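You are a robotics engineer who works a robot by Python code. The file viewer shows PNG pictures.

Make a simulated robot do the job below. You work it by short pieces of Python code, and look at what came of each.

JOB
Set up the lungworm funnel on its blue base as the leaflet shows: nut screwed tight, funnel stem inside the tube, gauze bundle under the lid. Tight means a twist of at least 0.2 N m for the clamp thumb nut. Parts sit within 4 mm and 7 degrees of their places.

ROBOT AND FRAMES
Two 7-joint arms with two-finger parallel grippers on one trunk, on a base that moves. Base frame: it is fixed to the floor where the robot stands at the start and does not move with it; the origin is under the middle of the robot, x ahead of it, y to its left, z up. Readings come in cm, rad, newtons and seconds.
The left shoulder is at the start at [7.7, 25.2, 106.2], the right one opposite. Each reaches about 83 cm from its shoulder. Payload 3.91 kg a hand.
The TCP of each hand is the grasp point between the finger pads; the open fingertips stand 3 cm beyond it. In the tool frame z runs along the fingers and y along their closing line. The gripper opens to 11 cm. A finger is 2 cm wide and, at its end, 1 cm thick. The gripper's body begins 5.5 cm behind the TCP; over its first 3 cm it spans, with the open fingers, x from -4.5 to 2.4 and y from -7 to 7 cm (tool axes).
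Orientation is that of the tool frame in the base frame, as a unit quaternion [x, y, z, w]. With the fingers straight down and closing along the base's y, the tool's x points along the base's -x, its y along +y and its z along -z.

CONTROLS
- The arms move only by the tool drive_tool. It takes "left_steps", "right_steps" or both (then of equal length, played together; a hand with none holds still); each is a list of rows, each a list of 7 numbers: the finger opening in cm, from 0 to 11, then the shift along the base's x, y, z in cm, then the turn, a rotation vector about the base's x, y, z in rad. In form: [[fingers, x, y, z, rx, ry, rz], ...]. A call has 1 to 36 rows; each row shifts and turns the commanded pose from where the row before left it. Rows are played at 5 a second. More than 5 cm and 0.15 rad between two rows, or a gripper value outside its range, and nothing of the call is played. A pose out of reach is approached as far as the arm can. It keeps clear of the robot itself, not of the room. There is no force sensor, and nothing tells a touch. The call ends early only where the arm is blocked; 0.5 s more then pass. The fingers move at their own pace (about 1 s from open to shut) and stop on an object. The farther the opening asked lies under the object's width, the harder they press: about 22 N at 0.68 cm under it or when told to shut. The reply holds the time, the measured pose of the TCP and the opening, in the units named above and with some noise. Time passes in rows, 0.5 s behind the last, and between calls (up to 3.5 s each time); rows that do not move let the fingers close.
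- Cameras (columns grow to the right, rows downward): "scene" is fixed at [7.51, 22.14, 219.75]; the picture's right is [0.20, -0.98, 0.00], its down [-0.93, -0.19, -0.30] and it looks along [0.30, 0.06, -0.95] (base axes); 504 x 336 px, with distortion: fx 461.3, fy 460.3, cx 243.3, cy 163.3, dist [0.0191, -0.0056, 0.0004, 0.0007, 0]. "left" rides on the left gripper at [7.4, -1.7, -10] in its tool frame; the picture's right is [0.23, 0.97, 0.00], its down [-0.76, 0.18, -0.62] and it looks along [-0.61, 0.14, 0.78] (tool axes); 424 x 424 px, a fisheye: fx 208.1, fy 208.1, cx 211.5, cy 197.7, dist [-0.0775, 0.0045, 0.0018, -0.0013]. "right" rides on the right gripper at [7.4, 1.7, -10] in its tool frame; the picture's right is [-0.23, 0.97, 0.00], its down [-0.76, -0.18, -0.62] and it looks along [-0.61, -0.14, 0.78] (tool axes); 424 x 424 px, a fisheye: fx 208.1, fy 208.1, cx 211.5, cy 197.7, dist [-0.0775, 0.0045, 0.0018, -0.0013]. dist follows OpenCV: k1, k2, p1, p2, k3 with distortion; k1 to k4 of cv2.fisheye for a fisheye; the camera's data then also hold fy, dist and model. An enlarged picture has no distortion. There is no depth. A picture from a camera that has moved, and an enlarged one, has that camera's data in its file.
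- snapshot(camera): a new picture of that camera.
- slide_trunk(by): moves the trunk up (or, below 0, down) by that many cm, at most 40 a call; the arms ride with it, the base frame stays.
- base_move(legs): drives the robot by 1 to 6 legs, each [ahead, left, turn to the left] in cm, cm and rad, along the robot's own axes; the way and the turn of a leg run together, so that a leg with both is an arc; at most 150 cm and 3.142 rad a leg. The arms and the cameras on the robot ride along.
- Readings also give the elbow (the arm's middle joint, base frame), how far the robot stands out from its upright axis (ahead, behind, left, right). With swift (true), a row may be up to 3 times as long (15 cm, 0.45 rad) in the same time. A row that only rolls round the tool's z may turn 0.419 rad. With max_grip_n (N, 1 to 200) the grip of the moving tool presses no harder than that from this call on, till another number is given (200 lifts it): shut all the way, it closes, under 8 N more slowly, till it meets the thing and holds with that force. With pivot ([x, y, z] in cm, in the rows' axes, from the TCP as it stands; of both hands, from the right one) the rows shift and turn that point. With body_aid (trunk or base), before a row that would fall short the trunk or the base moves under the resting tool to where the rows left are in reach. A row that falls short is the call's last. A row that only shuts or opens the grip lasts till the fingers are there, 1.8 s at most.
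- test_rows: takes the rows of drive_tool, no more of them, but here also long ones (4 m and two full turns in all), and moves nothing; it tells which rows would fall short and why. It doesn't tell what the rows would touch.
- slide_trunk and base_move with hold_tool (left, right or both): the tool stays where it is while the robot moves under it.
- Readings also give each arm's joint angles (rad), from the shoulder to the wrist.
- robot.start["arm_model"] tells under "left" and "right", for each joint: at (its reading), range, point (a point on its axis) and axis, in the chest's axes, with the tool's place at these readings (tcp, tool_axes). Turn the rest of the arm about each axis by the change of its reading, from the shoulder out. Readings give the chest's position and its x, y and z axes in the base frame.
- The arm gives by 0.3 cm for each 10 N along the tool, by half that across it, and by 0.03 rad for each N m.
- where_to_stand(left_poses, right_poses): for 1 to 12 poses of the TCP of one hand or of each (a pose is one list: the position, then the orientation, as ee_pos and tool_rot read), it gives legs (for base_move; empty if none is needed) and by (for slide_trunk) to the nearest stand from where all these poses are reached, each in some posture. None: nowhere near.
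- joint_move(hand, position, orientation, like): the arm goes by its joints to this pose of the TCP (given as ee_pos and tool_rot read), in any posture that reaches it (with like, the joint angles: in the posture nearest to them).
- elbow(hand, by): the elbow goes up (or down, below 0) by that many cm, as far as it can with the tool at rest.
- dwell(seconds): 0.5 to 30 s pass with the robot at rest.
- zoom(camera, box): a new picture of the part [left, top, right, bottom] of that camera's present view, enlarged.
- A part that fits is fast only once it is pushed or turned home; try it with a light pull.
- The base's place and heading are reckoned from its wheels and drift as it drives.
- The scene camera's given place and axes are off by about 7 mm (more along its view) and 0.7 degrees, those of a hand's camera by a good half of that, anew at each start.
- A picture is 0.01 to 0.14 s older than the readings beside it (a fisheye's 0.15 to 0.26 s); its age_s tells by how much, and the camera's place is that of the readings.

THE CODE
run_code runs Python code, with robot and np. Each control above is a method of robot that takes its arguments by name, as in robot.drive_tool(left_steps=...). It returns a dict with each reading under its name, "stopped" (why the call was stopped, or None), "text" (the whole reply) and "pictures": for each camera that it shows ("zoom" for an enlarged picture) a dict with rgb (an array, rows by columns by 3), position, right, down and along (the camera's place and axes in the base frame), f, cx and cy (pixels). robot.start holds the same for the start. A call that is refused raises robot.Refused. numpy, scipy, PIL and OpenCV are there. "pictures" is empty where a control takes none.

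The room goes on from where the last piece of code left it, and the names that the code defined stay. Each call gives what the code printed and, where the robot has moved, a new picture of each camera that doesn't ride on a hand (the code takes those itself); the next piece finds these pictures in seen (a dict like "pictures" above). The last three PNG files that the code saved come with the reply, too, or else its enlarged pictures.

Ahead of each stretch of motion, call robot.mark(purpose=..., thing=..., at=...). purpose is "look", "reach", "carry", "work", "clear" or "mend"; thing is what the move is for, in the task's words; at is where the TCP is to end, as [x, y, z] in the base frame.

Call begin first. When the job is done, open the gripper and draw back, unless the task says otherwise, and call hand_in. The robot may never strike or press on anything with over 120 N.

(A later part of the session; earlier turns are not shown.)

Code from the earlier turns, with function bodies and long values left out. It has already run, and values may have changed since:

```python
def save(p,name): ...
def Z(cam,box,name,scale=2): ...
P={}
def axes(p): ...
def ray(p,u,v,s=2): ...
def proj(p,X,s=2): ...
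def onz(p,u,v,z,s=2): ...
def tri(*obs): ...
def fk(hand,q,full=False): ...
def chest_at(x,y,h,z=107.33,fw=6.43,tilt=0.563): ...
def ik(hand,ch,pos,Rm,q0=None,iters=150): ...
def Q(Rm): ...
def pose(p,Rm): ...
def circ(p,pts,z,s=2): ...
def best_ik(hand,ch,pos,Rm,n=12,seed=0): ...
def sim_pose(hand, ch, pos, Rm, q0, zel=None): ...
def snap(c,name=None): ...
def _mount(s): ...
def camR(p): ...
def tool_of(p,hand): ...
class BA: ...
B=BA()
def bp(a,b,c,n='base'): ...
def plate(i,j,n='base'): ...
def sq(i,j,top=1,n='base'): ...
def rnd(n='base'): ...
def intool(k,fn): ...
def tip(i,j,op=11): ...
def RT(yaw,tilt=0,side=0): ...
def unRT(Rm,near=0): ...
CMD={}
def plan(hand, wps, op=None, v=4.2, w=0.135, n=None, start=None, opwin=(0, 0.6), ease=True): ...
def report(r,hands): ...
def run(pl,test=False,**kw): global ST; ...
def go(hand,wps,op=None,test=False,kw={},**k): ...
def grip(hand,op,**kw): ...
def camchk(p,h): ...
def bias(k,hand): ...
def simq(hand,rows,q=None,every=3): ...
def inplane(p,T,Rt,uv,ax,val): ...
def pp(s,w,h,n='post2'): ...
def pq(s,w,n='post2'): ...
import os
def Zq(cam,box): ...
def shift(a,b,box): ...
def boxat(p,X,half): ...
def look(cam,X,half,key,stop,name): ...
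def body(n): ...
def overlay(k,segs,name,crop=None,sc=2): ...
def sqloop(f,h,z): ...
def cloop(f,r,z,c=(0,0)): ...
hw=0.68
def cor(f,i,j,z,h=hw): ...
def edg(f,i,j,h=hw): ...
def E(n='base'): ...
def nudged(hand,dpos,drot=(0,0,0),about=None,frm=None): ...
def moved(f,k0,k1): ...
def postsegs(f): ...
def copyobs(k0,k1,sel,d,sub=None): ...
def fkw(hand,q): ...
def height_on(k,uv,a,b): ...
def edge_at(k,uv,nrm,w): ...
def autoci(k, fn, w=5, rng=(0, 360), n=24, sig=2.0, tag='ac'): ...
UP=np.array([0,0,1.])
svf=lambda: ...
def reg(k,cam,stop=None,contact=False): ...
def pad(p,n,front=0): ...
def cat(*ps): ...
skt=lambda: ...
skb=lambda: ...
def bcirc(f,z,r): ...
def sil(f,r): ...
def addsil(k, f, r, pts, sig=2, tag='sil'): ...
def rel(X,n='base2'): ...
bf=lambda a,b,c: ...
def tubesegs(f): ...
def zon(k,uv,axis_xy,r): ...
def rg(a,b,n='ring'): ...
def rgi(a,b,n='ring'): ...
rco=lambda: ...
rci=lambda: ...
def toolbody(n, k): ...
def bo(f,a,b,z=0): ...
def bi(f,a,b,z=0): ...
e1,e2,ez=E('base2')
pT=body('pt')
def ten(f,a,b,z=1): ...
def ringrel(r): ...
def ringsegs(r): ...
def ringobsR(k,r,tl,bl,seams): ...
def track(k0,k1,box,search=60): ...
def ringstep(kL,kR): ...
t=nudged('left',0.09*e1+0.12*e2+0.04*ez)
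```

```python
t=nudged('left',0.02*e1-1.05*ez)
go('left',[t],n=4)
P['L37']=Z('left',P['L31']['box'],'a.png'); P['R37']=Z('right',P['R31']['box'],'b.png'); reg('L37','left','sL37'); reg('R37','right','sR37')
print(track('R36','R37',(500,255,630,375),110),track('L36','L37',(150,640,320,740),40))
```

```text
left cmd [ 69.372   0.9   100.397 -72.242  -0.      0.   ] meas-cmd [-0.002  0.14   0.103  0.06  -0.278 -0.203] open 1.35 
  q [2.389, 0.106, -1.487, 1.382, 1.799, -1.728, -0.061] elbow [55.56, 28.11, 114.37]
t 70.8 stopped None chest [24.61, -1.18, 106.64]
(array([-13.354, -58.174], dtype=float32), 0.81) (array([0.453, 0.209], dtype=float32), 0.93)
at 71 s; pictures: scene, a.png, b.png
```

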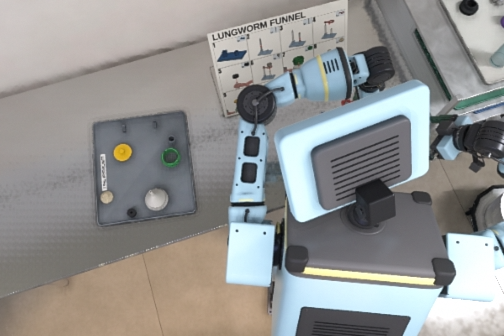

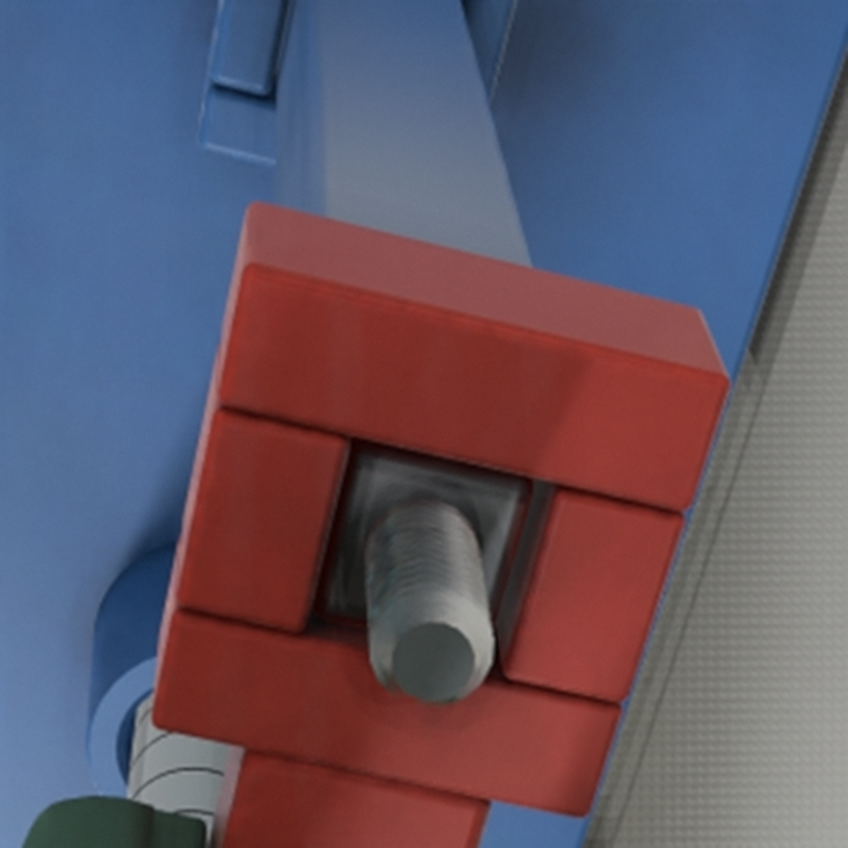

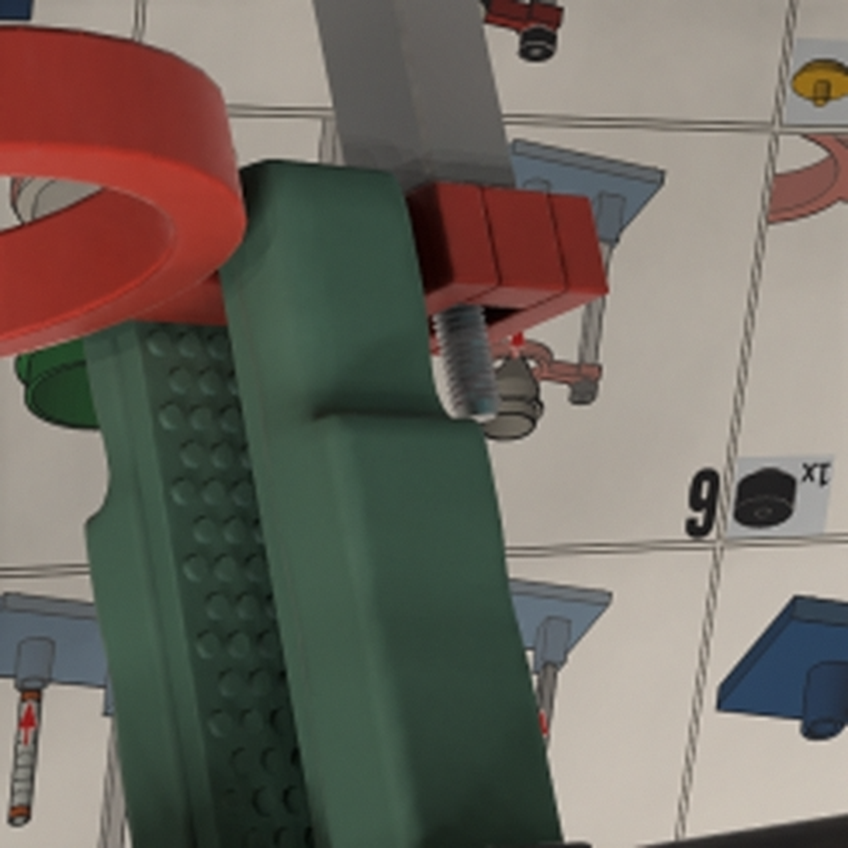

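```python
t=nudged('left',-0.3*ez)
go('left',[t],n=2)
P['L38']=Z('left',P['L31']['box'],'a.png'); P['R38']=Z('right',P['R31']['box'],'b.png'); reg('L38','left','sL38',True); reg('R38','right','sR38')
print(track('R37','R38',(485,195,610,315),60),track('L37','L38',(150,640,320,740),40),track('L37','L38',(380,600,490,705),60),track('R37','R38',(470,0,848,130),20))
```

```text
left cmd [ 69.372   0.9   100.097 -72.242  -0.      0.   ] meas-cmd [-0.162 -0.06   0.483 -0.099 -0.481  0.075] open 1.35 
  q [2.389, 0.103, -1.487, 1.381, 1.796, -1.73, -0.061] elbow [55.85, 27.93, 114.19]
t 71.7 stopped None chest [24.58, -1.19, 106.64]
(array([ -5.108, -15.806], dtype=float32), 0.86) (array([-0.007,  0.229], dtype=float32), 0.96) (array([ 0.609, 11.535], dtype=float32), 0.99) (array([-1.004,  0.   ]), 0.98)
at 72 s; pictures: scene, a.png, b.png
```

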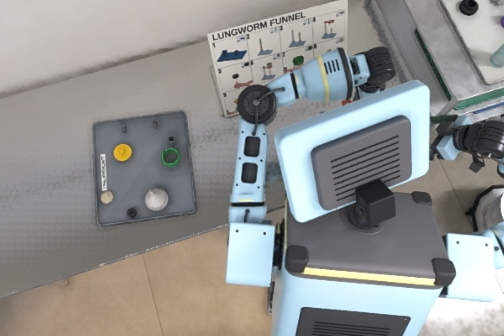

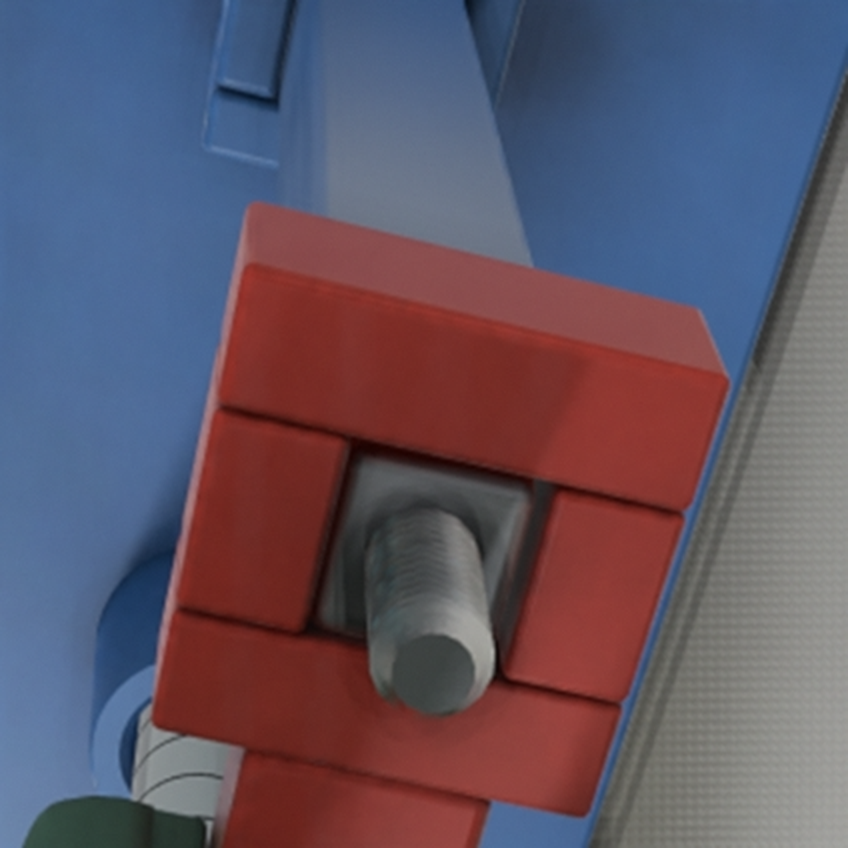

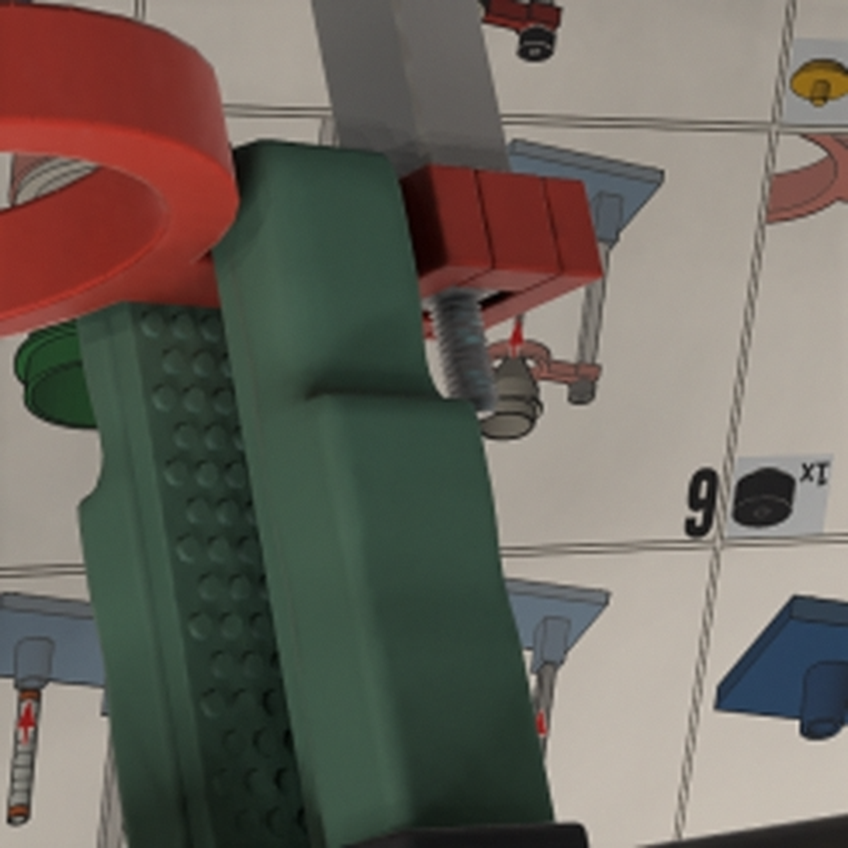

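```python
B.pt('L28n','nut',(425,458),2); B.pt('L28f','stem',(650,778),2); B.add('nr',[1.35,1.2],[.1,.3])
B.ci('L28n',lambda:(B['nut'],UP,B['nr'][0]),[(235,500),(470,321),(622,415),(385,588),(310,372),(545,540)],3,'nt'); B.ci('L28n',lambda:(B['nut']-[0,0,B['nr'][1]],UP,B['nr'][0]),[(410,211),(280,258)],3,'nb')
B.ci('L28s',svf,[(200,450),(415,127),(643,450),(425,766)],2.5,'sv')
B.solve(['nut','stem','nr','sieve','sL28']); B.show('nut','stem','nr','sieve')
p=B.view('St3'); rim=[onz(p,*uv,81.7) for uv in ((300,652),(850,586))]; d_=(rim[1]-rim[0]); d_/=np.linalg.norm(d_); print('rim dist',np.cross(d_,B['nut']-rim[0])[2],np.degrees(np.arctan2(d_[1],d_[0])))
N=B['nut'].copy(); Rn=RT(33); print('stem in tool',Rn.T@(B['stem']-[N[0],N[1],83.55]))
c=CMD['left']
wp=[[c[0],c[1],105,c[3],0,0],[62,13,104.5,-58,0,0],[50,40,99,-15,0,0],[36,61,96.5,22,0,0],[N[0]+0.5,N[1]+0.5,93,32,0,0],[N[0],N[1],87.6,33,0,0]]
pl=plan('left',wp,3.8); run({'left':pl},test=True); simq('left',pl[0],every=2);
```

```text
big L1t sv [-0.1 -5.5 -1.8 -0.2]
rms 0.68 68
nut [28.6019 61.3254 81.6618] +- [0.039 0.025 0.046]
stem [34.031  54.6936 91.3184] +- [0.033 0.023 0.031]
nr [1.3713 1.13  ] +- [0.011 0.027]
sieve [47.898  53.4999 83.3949  2.6111] +- [0.011 0.012 0.031 0.009]
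rim dist 2.2127982225081966 -72.23417632174711
stem in tool [-0.941 -8.519 -7.768]
[23] every row is in reach
0 [ 69.   1. 102.] [ 2.417  0.101 -1.466  1.356  1.817 -1.755 -0.071] el [ 55.  28. 115.] wr [ 69.   1. 121.] 0.0
2 [ 67.   5. 105.] [ 2.456  0.245 -1.431  1.531  1.877 -1.792  0.063] el [ 54.  32. 116.] wr [ 67.   5. 124.] 0.0
4 [ 62.  12. 105.] [ 2.462  0.488 -1.414  1.81   1.929 -1.793  0.252] el [ 51.  40. 116.] wr [ 62.  12. 124.] 0.0
6 [ 59.  20. 104.] [ 2.465  0.738 -1.412  2.012  1.96  -1.799  0.388] el [ 46.  47. 115.] wr [ 59.  20. 123.] 0.0
8 [ 56.  27. 102.] [ 2.458  0.998 -1.424  2.151  1.952 -1.814  0.468] el [ 40.  52. 112.] wr [ 56.  27. 121.] 0.0
10 [ 53.  34. 100.] [ 2.447  1.262 -1.44   2.228  1.913 -1.843  0.489] el [ 33.  56. 110.] wr [ 53.  34. 119.] 0.0
12 [49. 42. 99.] [ 2.443  1.515 -1.448  2.242  1.859 -1.889  0.457] el [ 25.  57. 107.] wr [ 49.  42. 118.] 0.0
14 [46. 49. 98.] [ 2.444  1.718 -1.446  2.17   1.784 -1.946  0.36 ] el [ 18.  57. 105.] wr [ 46.  49. 117.] 0.0
16 [42. 56. 98.] [ 2.409  1.871 -1.412  2.047  1.696 -1.977  0.257] el [ 13.  56. 104.] wr [ 42.  56. 117.] 0.0
18 [35. 61. 96.] [ 2.369  2.045 -1.384  1.983  1.632 -1.971  0.236] el [  8.  54. 103.] wr [ 35.  61. 115.] 0.0
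20 [29. 62. 92.] [ 2.376  2.263 -1.463  2.045  1.567 -1.898  0.233] el [  2.  50. 101.] wr [ 29.  62. 111.] 0.0
22 [29. 61. 88.] [ 2.388  2.317 -1.608  2.081  1.494 -1.781  0.231] el [  1.  48. 100.] wr [ 29.  61. 107.] 0.0
at 72 s; pictures: scene
```

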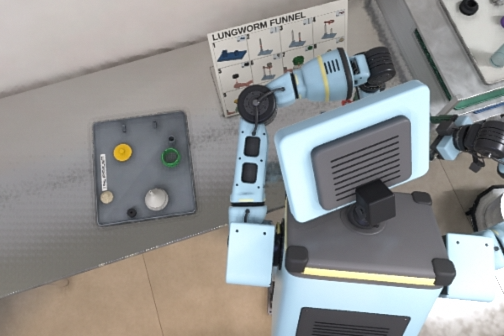

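```python
robot.mark(purpose='clear',thing='ring clamp',at=[float(c[0]),float(c[1]),105.0])
t=nudged('left',[0,0,0.25]); p1=plan('left',[t],n=1)
run({'left':(p1[0]+[[3.8,0,0,0,0,0,0]],t,3.8)})
wp[-1][3]=30; wp[-2][3]=29; wp[-3][3]=20
robot.mark(purpose='reach',thing='clamp thumb nut',at=[float(N[0]),float(N[1]),83.55])
go('left',wp,3.8)
L39=snap('left','a.png')
look('left',N,32,'L39','sL39','b.png')
look('right',bp(0,-4,16.5,'base2'),45,'R39','sR39','c.png')
```

```text
left cmd [ 69.372   0.9   100.347 -72.242  -0.      0.   ] meas-cmd [-0.032 -0.07  -0.087  0.061  0.16  -0.025] open 3.82 
  q [2.386, 0.108, -1.485, 1.389, 1.794, -1.723, -0.058] elbow [55.7, 27.96, 113.74]
t 72.3 stopped None chest [24.62, -1.18, 106.63]
left cmd [28.602 61.325 87.6   30.     0.     0.   ] meas-cmd [-0.282  0.045  0.12  -0.092  0.133 -0.391] open 3.82 
  q [2.025, 2.318, -1.538, 2.077, 1.618, -1.496, 0.176] elbow [0.33, 48.52, 108.8]
t 77.4 stopped None chest [24.46, -1.26, 107.51]
at 77 s; pictures: scene, a.png, b.png, c.png
```

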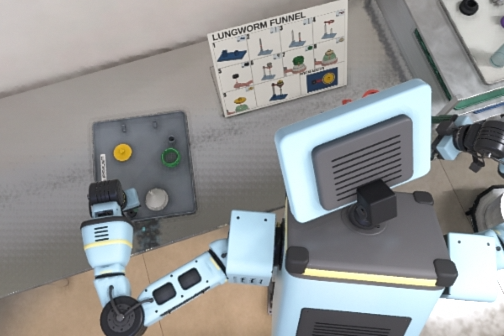

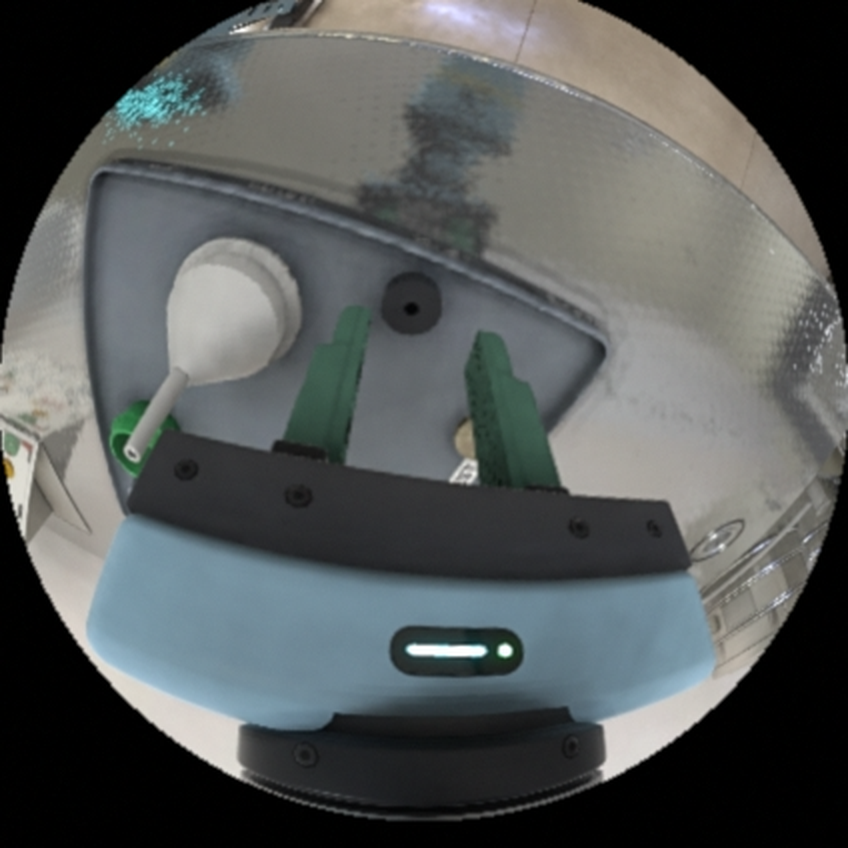

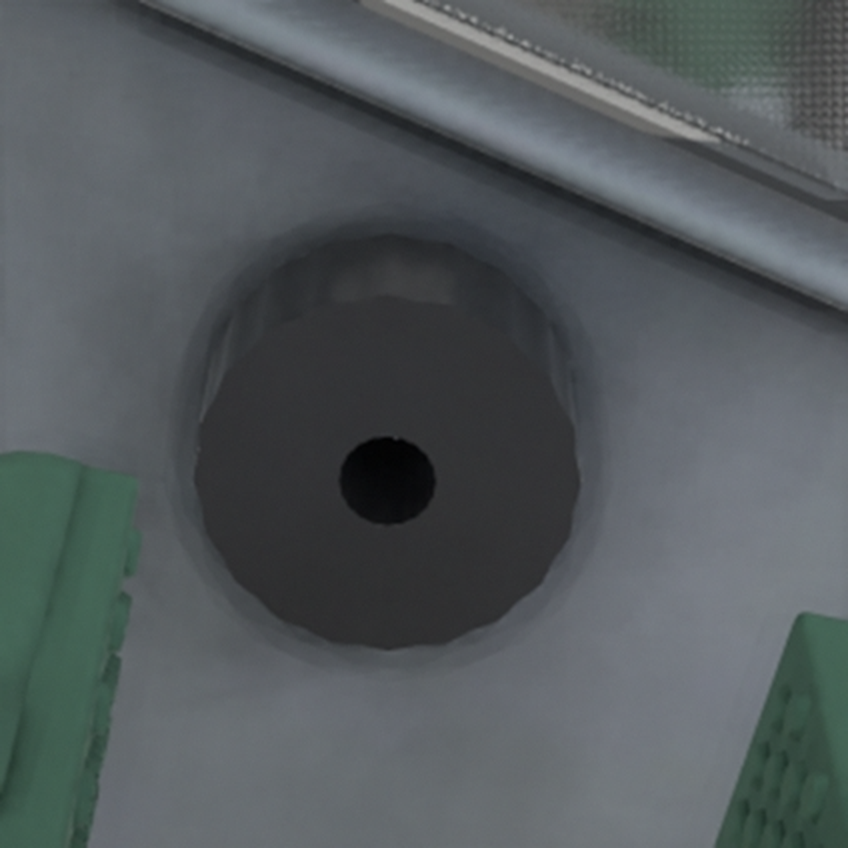

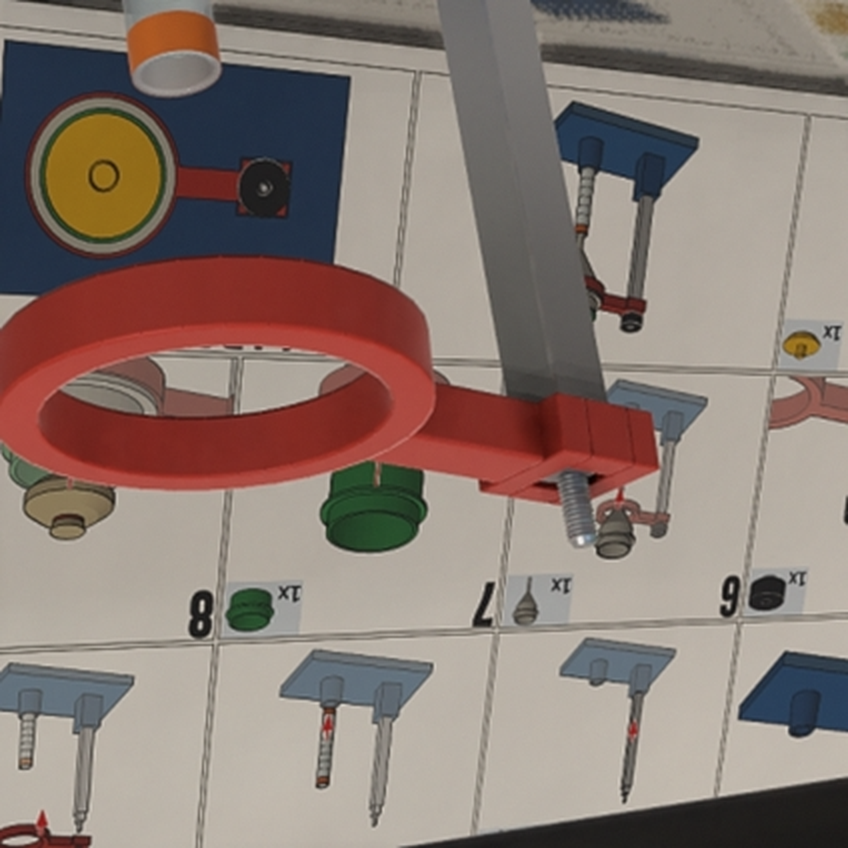

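```python
B.pt('L39','nut',(387,480),2)
B.ci('L39',lambda:(B['nut'],UP,B['nr'][0]),[(194,480),(581,480),(388,296),(388,650),(240,586),(540,586)],3,'nt'); B.ci('L39',lambda:(B['nut']-[0,0,B['nr'][1]],UP,B['nr'][0]),[(390,234)],3,'nb')
P['L39f']=Z('left',[55,110,160,240],'a.png'); reg('L39f','left','sL39')
B.solve(['nut','nr','sL39','sL28']); B.show('nut','nr','sL39')
T,Rt=B.tool('L39'); print('nut',Rt.T@(B['nut']-T),'stem',Rt.T@(B['stem']-T),bias('L39','left'),proj(B.view('L39f'),B['stem']))
```

```text
rms 0.61 55
nut [28.6892 61.286  81.7436] +- [0.032 0.021 0.036]
nr [1.361  1.1209] +- [0.008 0.025]
sL39 [-0.2553  0.0197  0.0617  0.0016 -0.0001  0.0015] +- [0.046 0.027 0.059 0.001 0.001 0.001]
nut [-0.239 -0.356  5.856] stem [-1.59  -8.777 -3.679] [-0.313  0.172 -0.002 -0.121  0.023 -0.263] [[234.948 754.819]]
at 77 s; pictures: a.png
```

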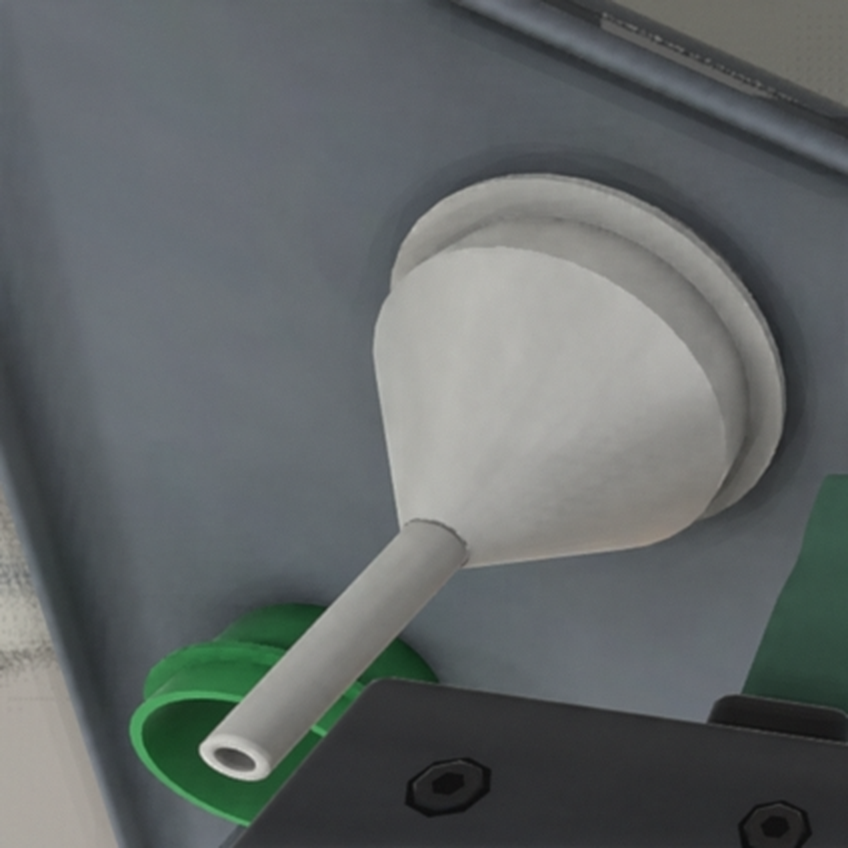

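```python
b=bias('L39','left'); N=B['nut'].copy()
tgt=np.r_[N[0],N[1],N[2]+1.8,30,0,0]-b*[.8,.8,1,0,.7,.7]; mid=tgt.copy(); mid[2]=86.0; print(tgt)
go('left',[mid,tgt],v=1.8)
bxN=[172,140,248,216]
P['L40']=Z('left',bxN,'a.png'); reg('L40','left','sL40')
```

```text
[28.939 61.148 83.545 30.    -0.016  0.184]
left cmd [28.939 61.148 83.545 30.    -0.016  0.184] meas-cmd [-0.069 -0.118  0.005 -0.093  0.075  0.037] open 3.82 
  q [2.03, 2.297, -1.662, 2.086, 1.543, -1.393, 0.206] elbow [1.2, 48.85, 108.19]
t 78.6 stopped None chest [24.43, -1.18, 107.37]
at 79 s; pictures: scene, a.png
```

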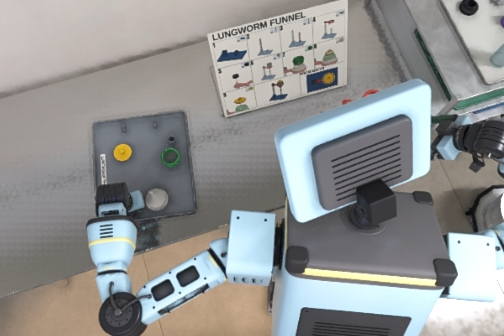

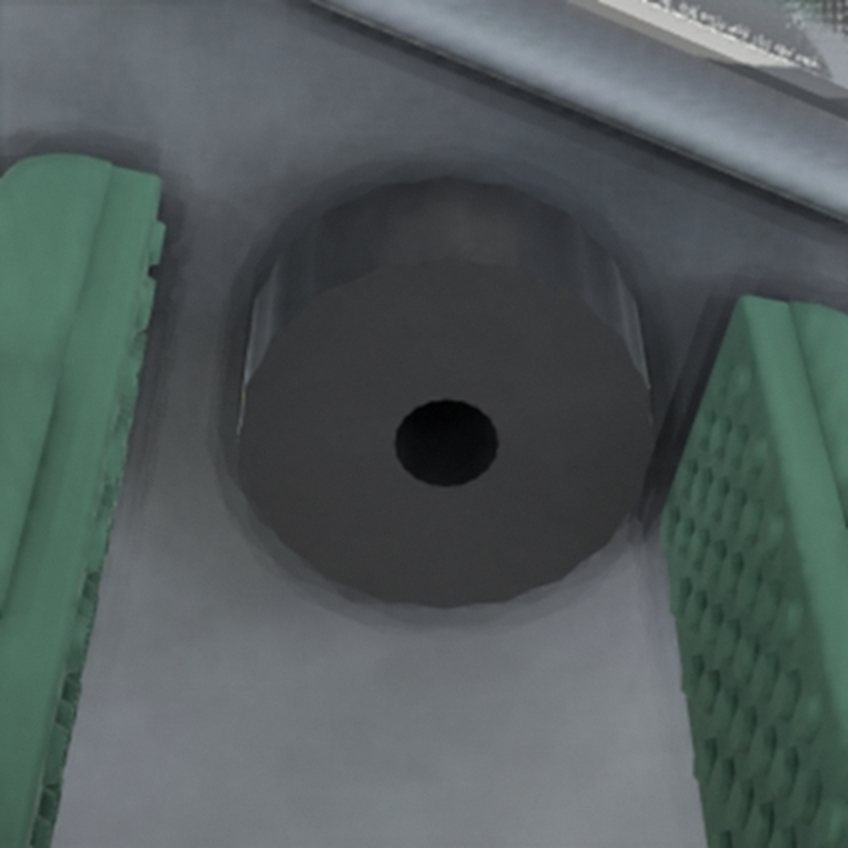

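```python
B.pt('L40','nut',(446,443),2)
B.ci('L40',lambda:(B['nut'],UP,B['nr'][0]),[(237,445),(655,445),(447,258),(447,609),(290,545),(600,547)],3,'nt'); B.ci('L40',lambda:(B['nut']-[0,0,B['nr'][1]],UP,B['nr'][0]),[(450,177)],3,'nb')
B.solve(['nut','nr','sL39','sL28','sL40'])
def intl(k,X): T,Rt=B.tool(k); return Rt.T@(X-T)
print(B.sd(lambda:intl('L40',B['nut'])),B['nr'],B['fin'])
T,Rt=B.tool('L40'); print([inplane(B.view('L40'),T,Rt,uv,1,y) for uv,y in (((160,177),-1.97),((745,295),1.97),((662,530),1.97))])
```

```text
rms 0.67 64
(array([0.022, 0.103, 1.771]), array([0.033, 0.012, 0.052])) [1.356 1.113] [ 0.921  5.601  2.959 -0.043]
[array([ 2.055, -1.97 ,  0.677]), array([0.945, 1.97 , 2.842]), array([-1.05 ,  1.97 ,  2.841])]
at 79 s; pictures: none, as the robot has not moved
```

```python
run({'left':([[0,0,0,0,0,0,0]]*2,CMD['left'].copy(),0)})
P['L41']=Z('left',bxN,'a.png'); reg('L41','left','sL40')
S=pT(0,0,B['tdim'][2]); print(S); c=CMD['left']
wp=[[c[0],c[1],93,30,0,0],[35,60,96.5,36,0,0],[50,40,99.5,55,0,0],[62,13,104.6,82,0,0],[S[0],S[1],S[2]+3.27+0.7,92,0,0]]
pl=plan('left',wp,v=3.8); r=run({'left':pl},test=True); q=simq('left',pl[0],every=4)
```

```text
left cmd [28.939 61.148 83.545 30.    -0.016  0.184] meas-cmd [-0.079 -0.118  0.015 -0.093  0.075  0.037] open 2.52 
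  q [2.03, 2.297, -1.66, 2.086, 1.543, -1.393, 0.206] elbow [1.2, 48.85, 108.19]
t 79.6 stopped None chest [24.43, -1.18, 107.37]
[68.388  3.861 99.811]
[24] every row is in reach
0 [29. 61. 86.] [ 2.025  2.301 -1.593  2.086  1.58  -1.447  0.203] el [  1.  49. 108.] wr [ 29.  61. 105.] 0.0
4 [35. 60. 96.] [ 1.952  2.14  -1.197  2.034  1.758 -1.724  0.447] el [  5.  52. 110.] wr [ 35.  60. 115.] 0.0
8 [45. 50. 98.] [ 1.894  1.796 -0.991  2.178  1.818 -1.823  1.149] el [ 16.  56. 109.] wr [ 45.  50. 117.] 0.0
12 [ 52.  37. 100.] [ 1.966  1.296 -0.924  2.236  1.85  -1.977  1.894] el [ 32.  56. 106.] wr [ 52.  37. 119.] 0.0
16 [ 57.  23. 103.] [ 2.209  0.821 -1.126  2.093  1.884 -1.971  2.489] el [ 46.  49. 109.] wr [ 57.  23. 122.] 0.0
20 [ 64.  10. 105.] [ 2.293  0.387 -1.244  1.742  1.795 -1.922  2.798] el [ 54.  37. 112.] wr [ 64.  10. 124.] 0.0
23 [ 68.   4. 104.] [ 2.31   0.17  -1.305  1.45   1.716 -1.882  2.828] el [ 56.  30. 113.] wr [ 68.   4. 123.] 0.0
at 80 s; pictures: scene, a.png
```

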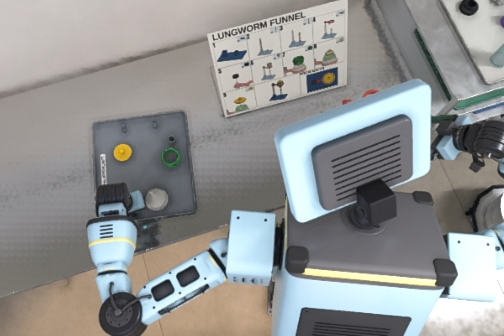

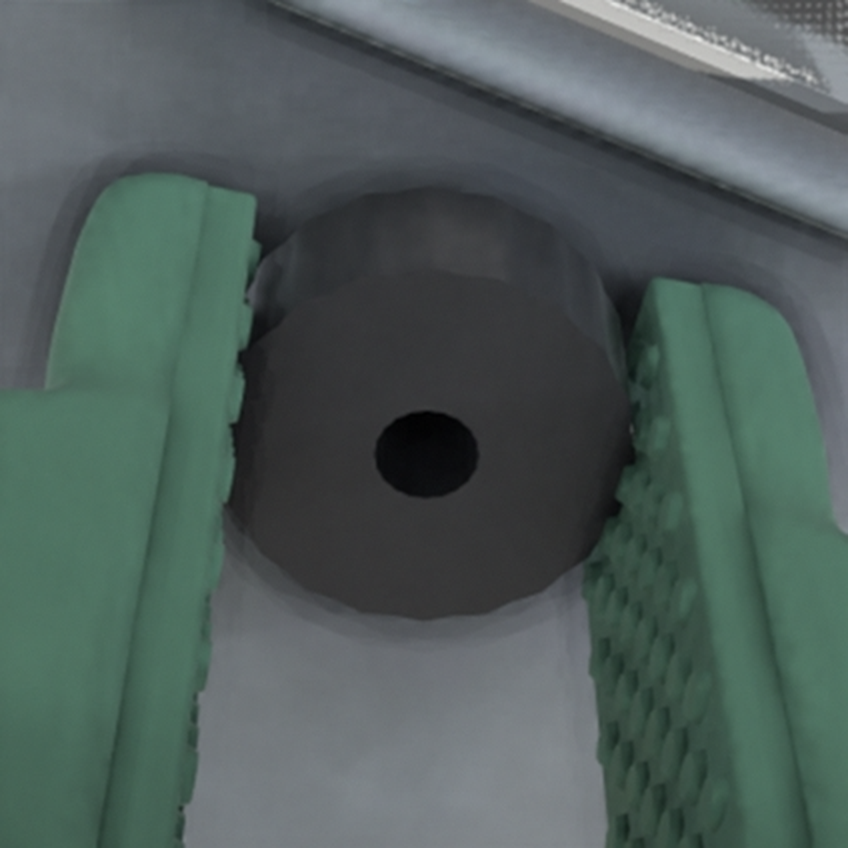

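```python
robot.mark(purpose='carry',thing='clamp thumb nut',at=[float(S[0]),float(S[1]),102.8])
run({'left':pl})
L42=snap('left','c.png')
P['L42']=Z('left',[160,105,260,215],'a.png'); reg('L42','left','sL42')
P['R42']=Z('right',P['R31']['box'],'b.png'); reg('R42','right','sR42')
```

```text
left cmd [ 68.388   3.861 103.781  92.      0.      0.   ] meas-cmd [-0.108  0.219 -0.131 -0.217  0.003  0.162] open 2.52 
  q [2.491, 0.202, -1.562, 1.457, 1.915, -1.689, 2.777] elbow [54.15, 30.81, 118.16]
t 85.0 stopped None chest [24.35, -1.17, 107.47]
at 85 s; pictures: scene, c.png, a.png, b.png
```

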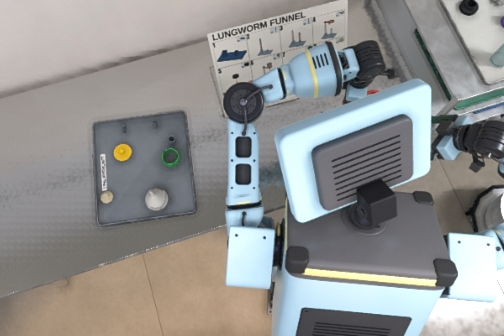

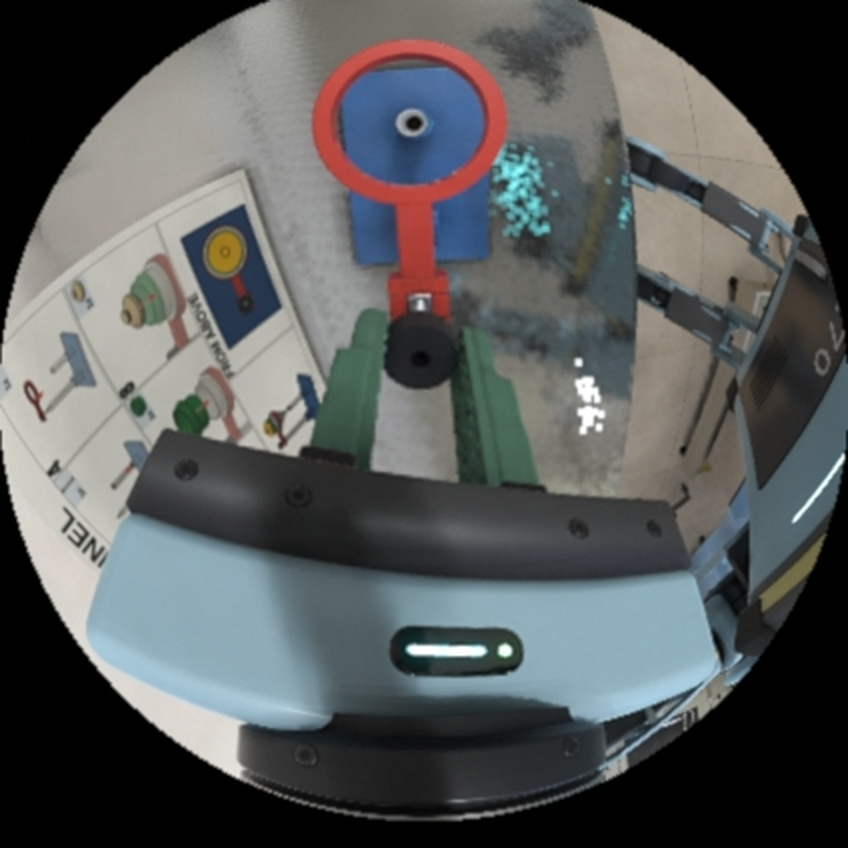

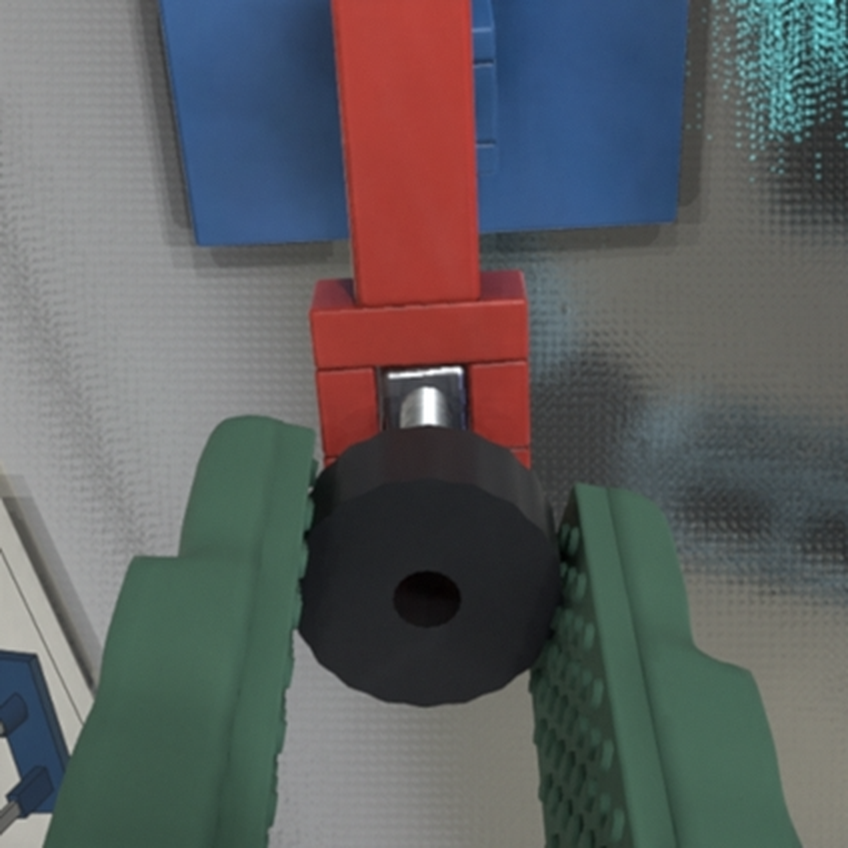

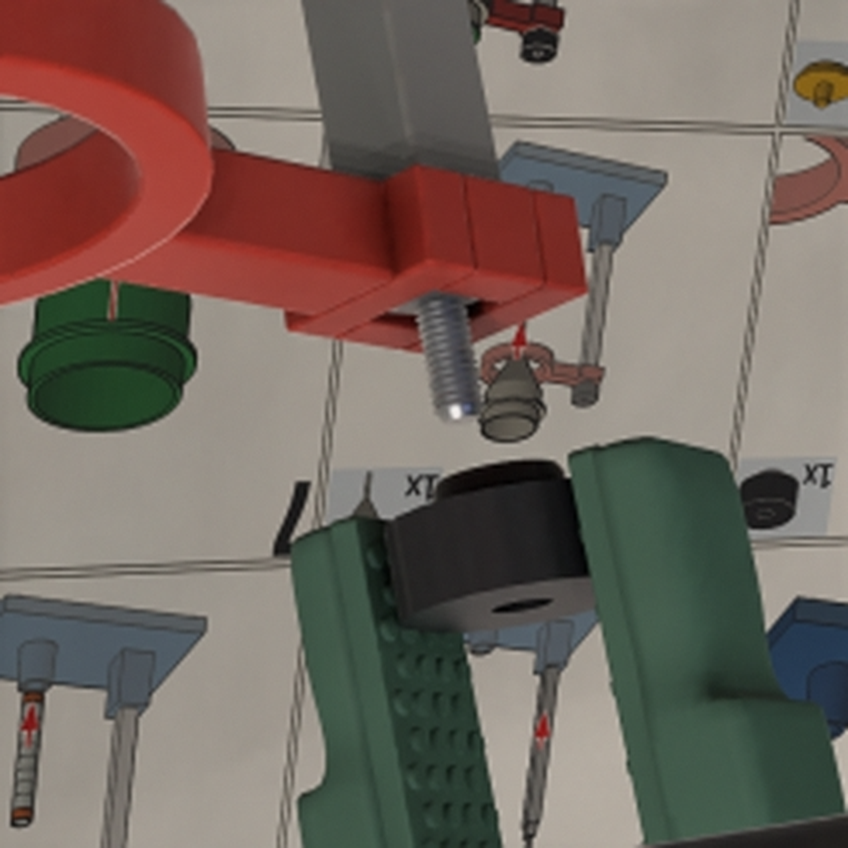

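```python
B.add('rw',list(bp(0,-0.15,17.15,'base2'))+[0,0,B['base2'][3]-np.pi/2],[.4,.4,.15,.06,.06,.08]); rW=body('rw')
def ringobs(k,r,d,sig=2.5):
    o,i=B['rdim'][0],B['rdim'][1]
    for (a,b_,z),uv in d.items():
        B.pt(k,(lambda a=a,b_=b_,z=z:r({1:o,-1:-o,.5:i,-.5:-i}[a],{1:o,-1:-o,.5:i,-.5:-i}[b_],-z*1.18)),uv,sig,tag=f'ring{a,b_,z}')
ringobs('L42',rW,{(1,1,0):(311,311),(1,-1,0):(527,300),(1,1,1):(318,281),(1,-1,1):(523,271),(.5,.5,0):(377,367),(.5,-.5,0):(468,363),(.5,1,0):(317,370),(.5,-1,0):(528,359),(-.5,1,0):(325,460),(-.5,-1,0):(529,449)})
ringobs('R42',rW,{(-1,-1,0):(586,293),(1,-1,0):(432,259),(1,1,0):(287,329),(-1,-1,1):(574,198),(1,-1,1):(420,165),(.5,-1,0):(478,268),(-.5,-1,0):(546,285),(.5,-1,1):(466,174),(-.5,-1,1):(535,191)})
B.add('pt2',B['pt'],[.4,.4,.04,.02,.02,.06]); pU=body('pt2')
B.pt('L42',ten(pU,1,-1),(385,372),3,tag='ten');B.pt('L42',ten(pU,-1,-1),(464,369),3,tag='ten')
stud=lambda a,b,c:pU(a,b,c+1.2)
addsil('L42',stud,0.3,[(401,420),(447,420)],2);addsil('R42',stud,0.29,[(418,325),(465,315),(435,400),(478,395)],2)
B.pt('R42',lambda:pU(0,0,B['tdim'][2]),(457,411),3,tag='stud')
B.li('R42',lambda:(pU(hw,-hw,0),pU(hw,-hw,-8)),[(304,10),(330,160)],2,'e');B.li('R42',lambda:(pU(-hw,hw,0),pU(-hw,hw,-8)),[(468,10),(498,170)],2,'e')
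B.add('nh',[0,0,-1.77,0,0,0],[.1,.05,.08,.005,.005,1e-6]); n42=toolbody('nh','L42')
B.pt('L42',lambda:n42(0,0,0),(427,599),2,tag='nut'); B.ci('L42',lambda:(n42(0,0,0),UP,B['nr'][0]),[(298,600),(560,590),(425,479),(427,707)],3,'nt')
B.pt('R42',lambda:n42(0,0,0),(523,606),2,tag='nut'); B.add('nb',[0.7,1.5],[.2,.2])
B.ci('R42',lambda:(n42(0,0,-B['nb'][1]),UP,B['nb'][0]),[(510,460),(437,484),(563,470),(465,467),(545,461)],2.5,'nboss')
FREE=['rw','pt2','nh','nb','sL42','sR42']; B.solve(FREE); B.show(*FREE)
def nutrel(n,p):
    d=n(0,0,-B['nb'][1])-p(0,0,B['tdim'][2]); return np.r_[d@e1,d@e2,d[2]]
print(B.sd(lambda:nutrel(n42,pU)),'post top',rel(pU(0,0,0)),'lean',rel(pU(0,0,1))-rel(pU(0,0,0)),'ring centre',rel(rW(8.04,0,0)))
def nutsegs(n,p,r): return [(cloop(n,1.35,0),'cyan'),(cloop(n,.33,0),'cyan'),(cloop(n,B['nb'][0],-B['nb'][1]),'lime'),(cloop(n,.33,-B['nb'][1]),'lime'),(cloop(p,0.3,B['tdim'][2]),'yellow'),(cloop(p,0.3,1.12),'yellow'),(sqloop(r,B['rdim'][0],0),'white')]
overlay('L42',nutsegs(n42,pU,rW),'a.png',(250,230,620,730),4);overlay('R42',nutsegs(n42,pU,rW),'b.png',(270,140,680,660),4)
```

```text
big R42 sil [-5.3]
  big R42 nboss [  8.4  -6.3 -15.4   9.4  -2. ]
rms 1.31 67
rw [68.4774  3.8012 98.6052  0.0939  0.025  -1.2718] +- [0.055 0.067 0.042 0.01  0.01  0.007]
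pt2 [68.4505  3.8678 97.3174  0.0121  0.0101  0.274 ] +- [0.057 0.071 0.034 0.018 0.01  0.034]
nh [ 0.0928  0.0129 -1.7522  0.0002 -0.      0.    ] +- [0.031 0.014 0.046 0.005 0.005 0.   ]
nb [0.9999 1.761 ] +- [0.184 0.05 ]
sL42 [ 0.0904 -0.0315  0.1536 -0.0013  0.0001 -0.0007] +- [0.055 0.062 0.049 0.001 0.001 0.001]
sR42 [-0.0966 -0.1168 -0.0352  0.0001 -0.0003  0.0002] +- [0.055 0.063 0.045 0.001 0.001 0.001]
(array([-0.036,  0.361,  0.483]), array([0.026, 0.034, 0.056])) post top [ 0.088  0.01  15.891] lean [ 0.006 -0.015  1.   ] ring centre [ 0.036 -8.063 16.4  ]
at 85 s; pictures: a.png, b.png
```

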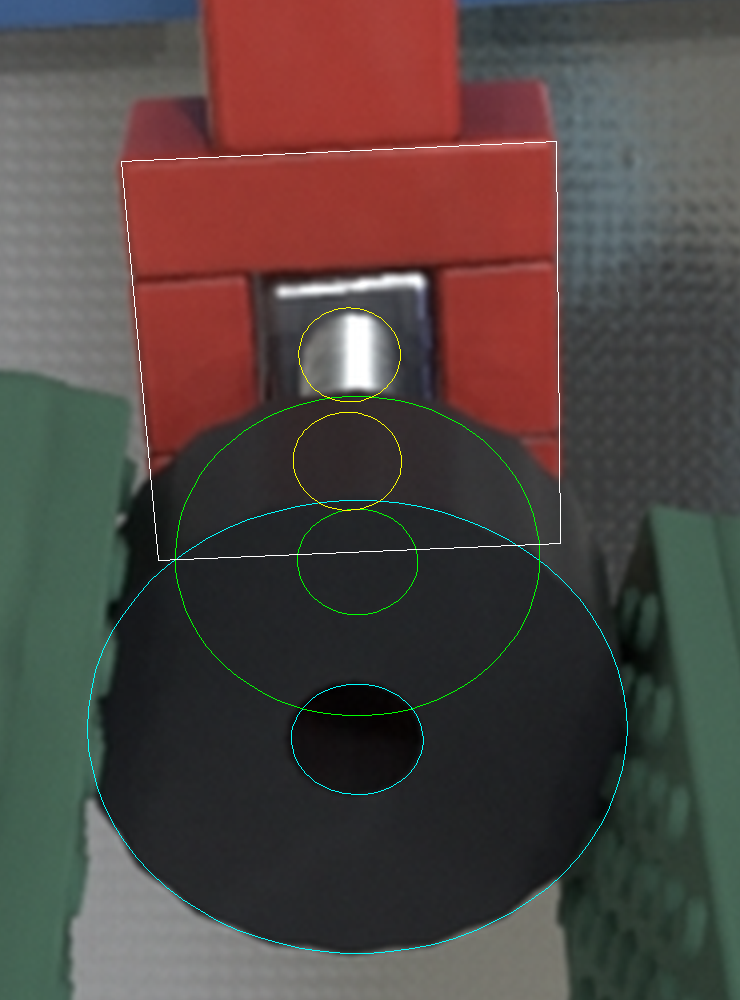

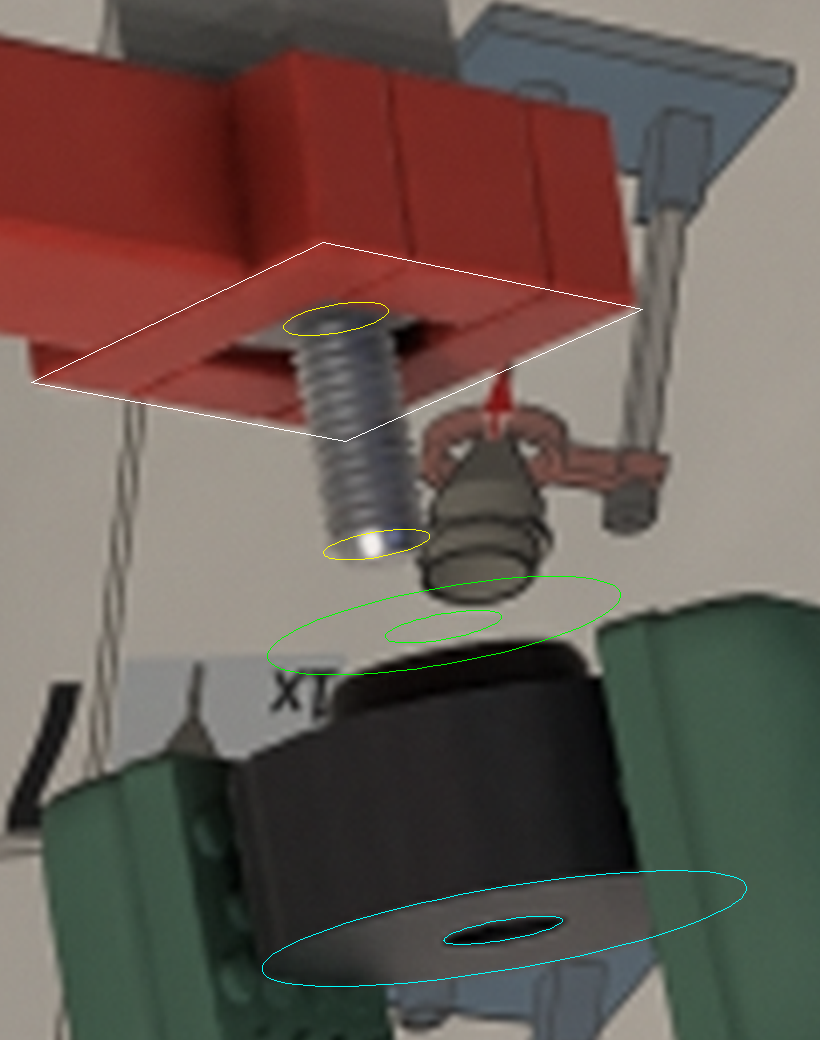

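```python
B.obs=[o for o in B.obs if o[5]!='nboss']; B.add('nb',[0.72,1.5],[.01,.01])
B.solve(FREE); d=nutrel(n42,pU); print(d)
t=nudged('left',-d[0]*e1-d[1]*e2-(d[2]-0.2)*ez)
go('left',[t],n=2)
bxL=[160,105,260,215]
P['L43']=Z('left',bxL,'x.png'); reg('L43','left','sL43'); P['R43']=Z('right',P['R31']['box'],'x.png'); reg('R43','right','sR43'); os.remove('x.png')
def nutstep(kL,kR):
    n=toolbody('nh',kL); dl,q1=track('L42',kL,(300,270,540,385),120); dn,q2=track('R42',kR,(400,500,600,635),200); db,q3=track('R42',kR,(300,150,600,340),30); print(dl,q1,dn,q2,db,q3)
    copyobs('L42',kL,lambda o:o[5][:4]=='ring' and o[3][1]<380,dl); copyobs('R42',kR,lambda o:o[5][:4]=='ring',db)
    B.pt(kR,lambda:n(0,0,0),np.array((523,606))+dn,2,tag='nut')
    B.solve([B.pic[kL][1],B.pic[kR][1]],show=3); print(B.sd(lambda:nutrel(n,pU)))
    overlay(kL,nutsegs(n,pU,rW),'a.png',(250,230,620,730),4);overlay(kR,nutsegs(n,pU,rW),'b.png',(270,140,680,660),4); return n
n43=nutstep('L43','R43')
```

```text
big R42 sil [-5.3]
rms 0.84 62
[-0.035  0.359  0.747]
left cmd [ 68.53    3.529 103.234  92.     -0.      0.   ] meas-cmd [-0.11   0.071  0.046 -0.217  0.003  0.162] open 2.52 
  q [2.484, 0.188, -1.566, 1.45, 1.908, -1.682, 2.779] elbow [54.29, 30.9, 117.86]
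t 85.7 stopped None chest [24.36, -1.2, 107.47]
[-2.752 39.588] 0.96 [-25.763 -32.194] 0.97 [-2.867 -2.602] 0.98
rms 0.72 36
(array([-0.083,  0.03 ,  0.414]), array([0.01 , 0.015, 0.024]))
at 86 s; pictures: scene, a.png, b.png
```

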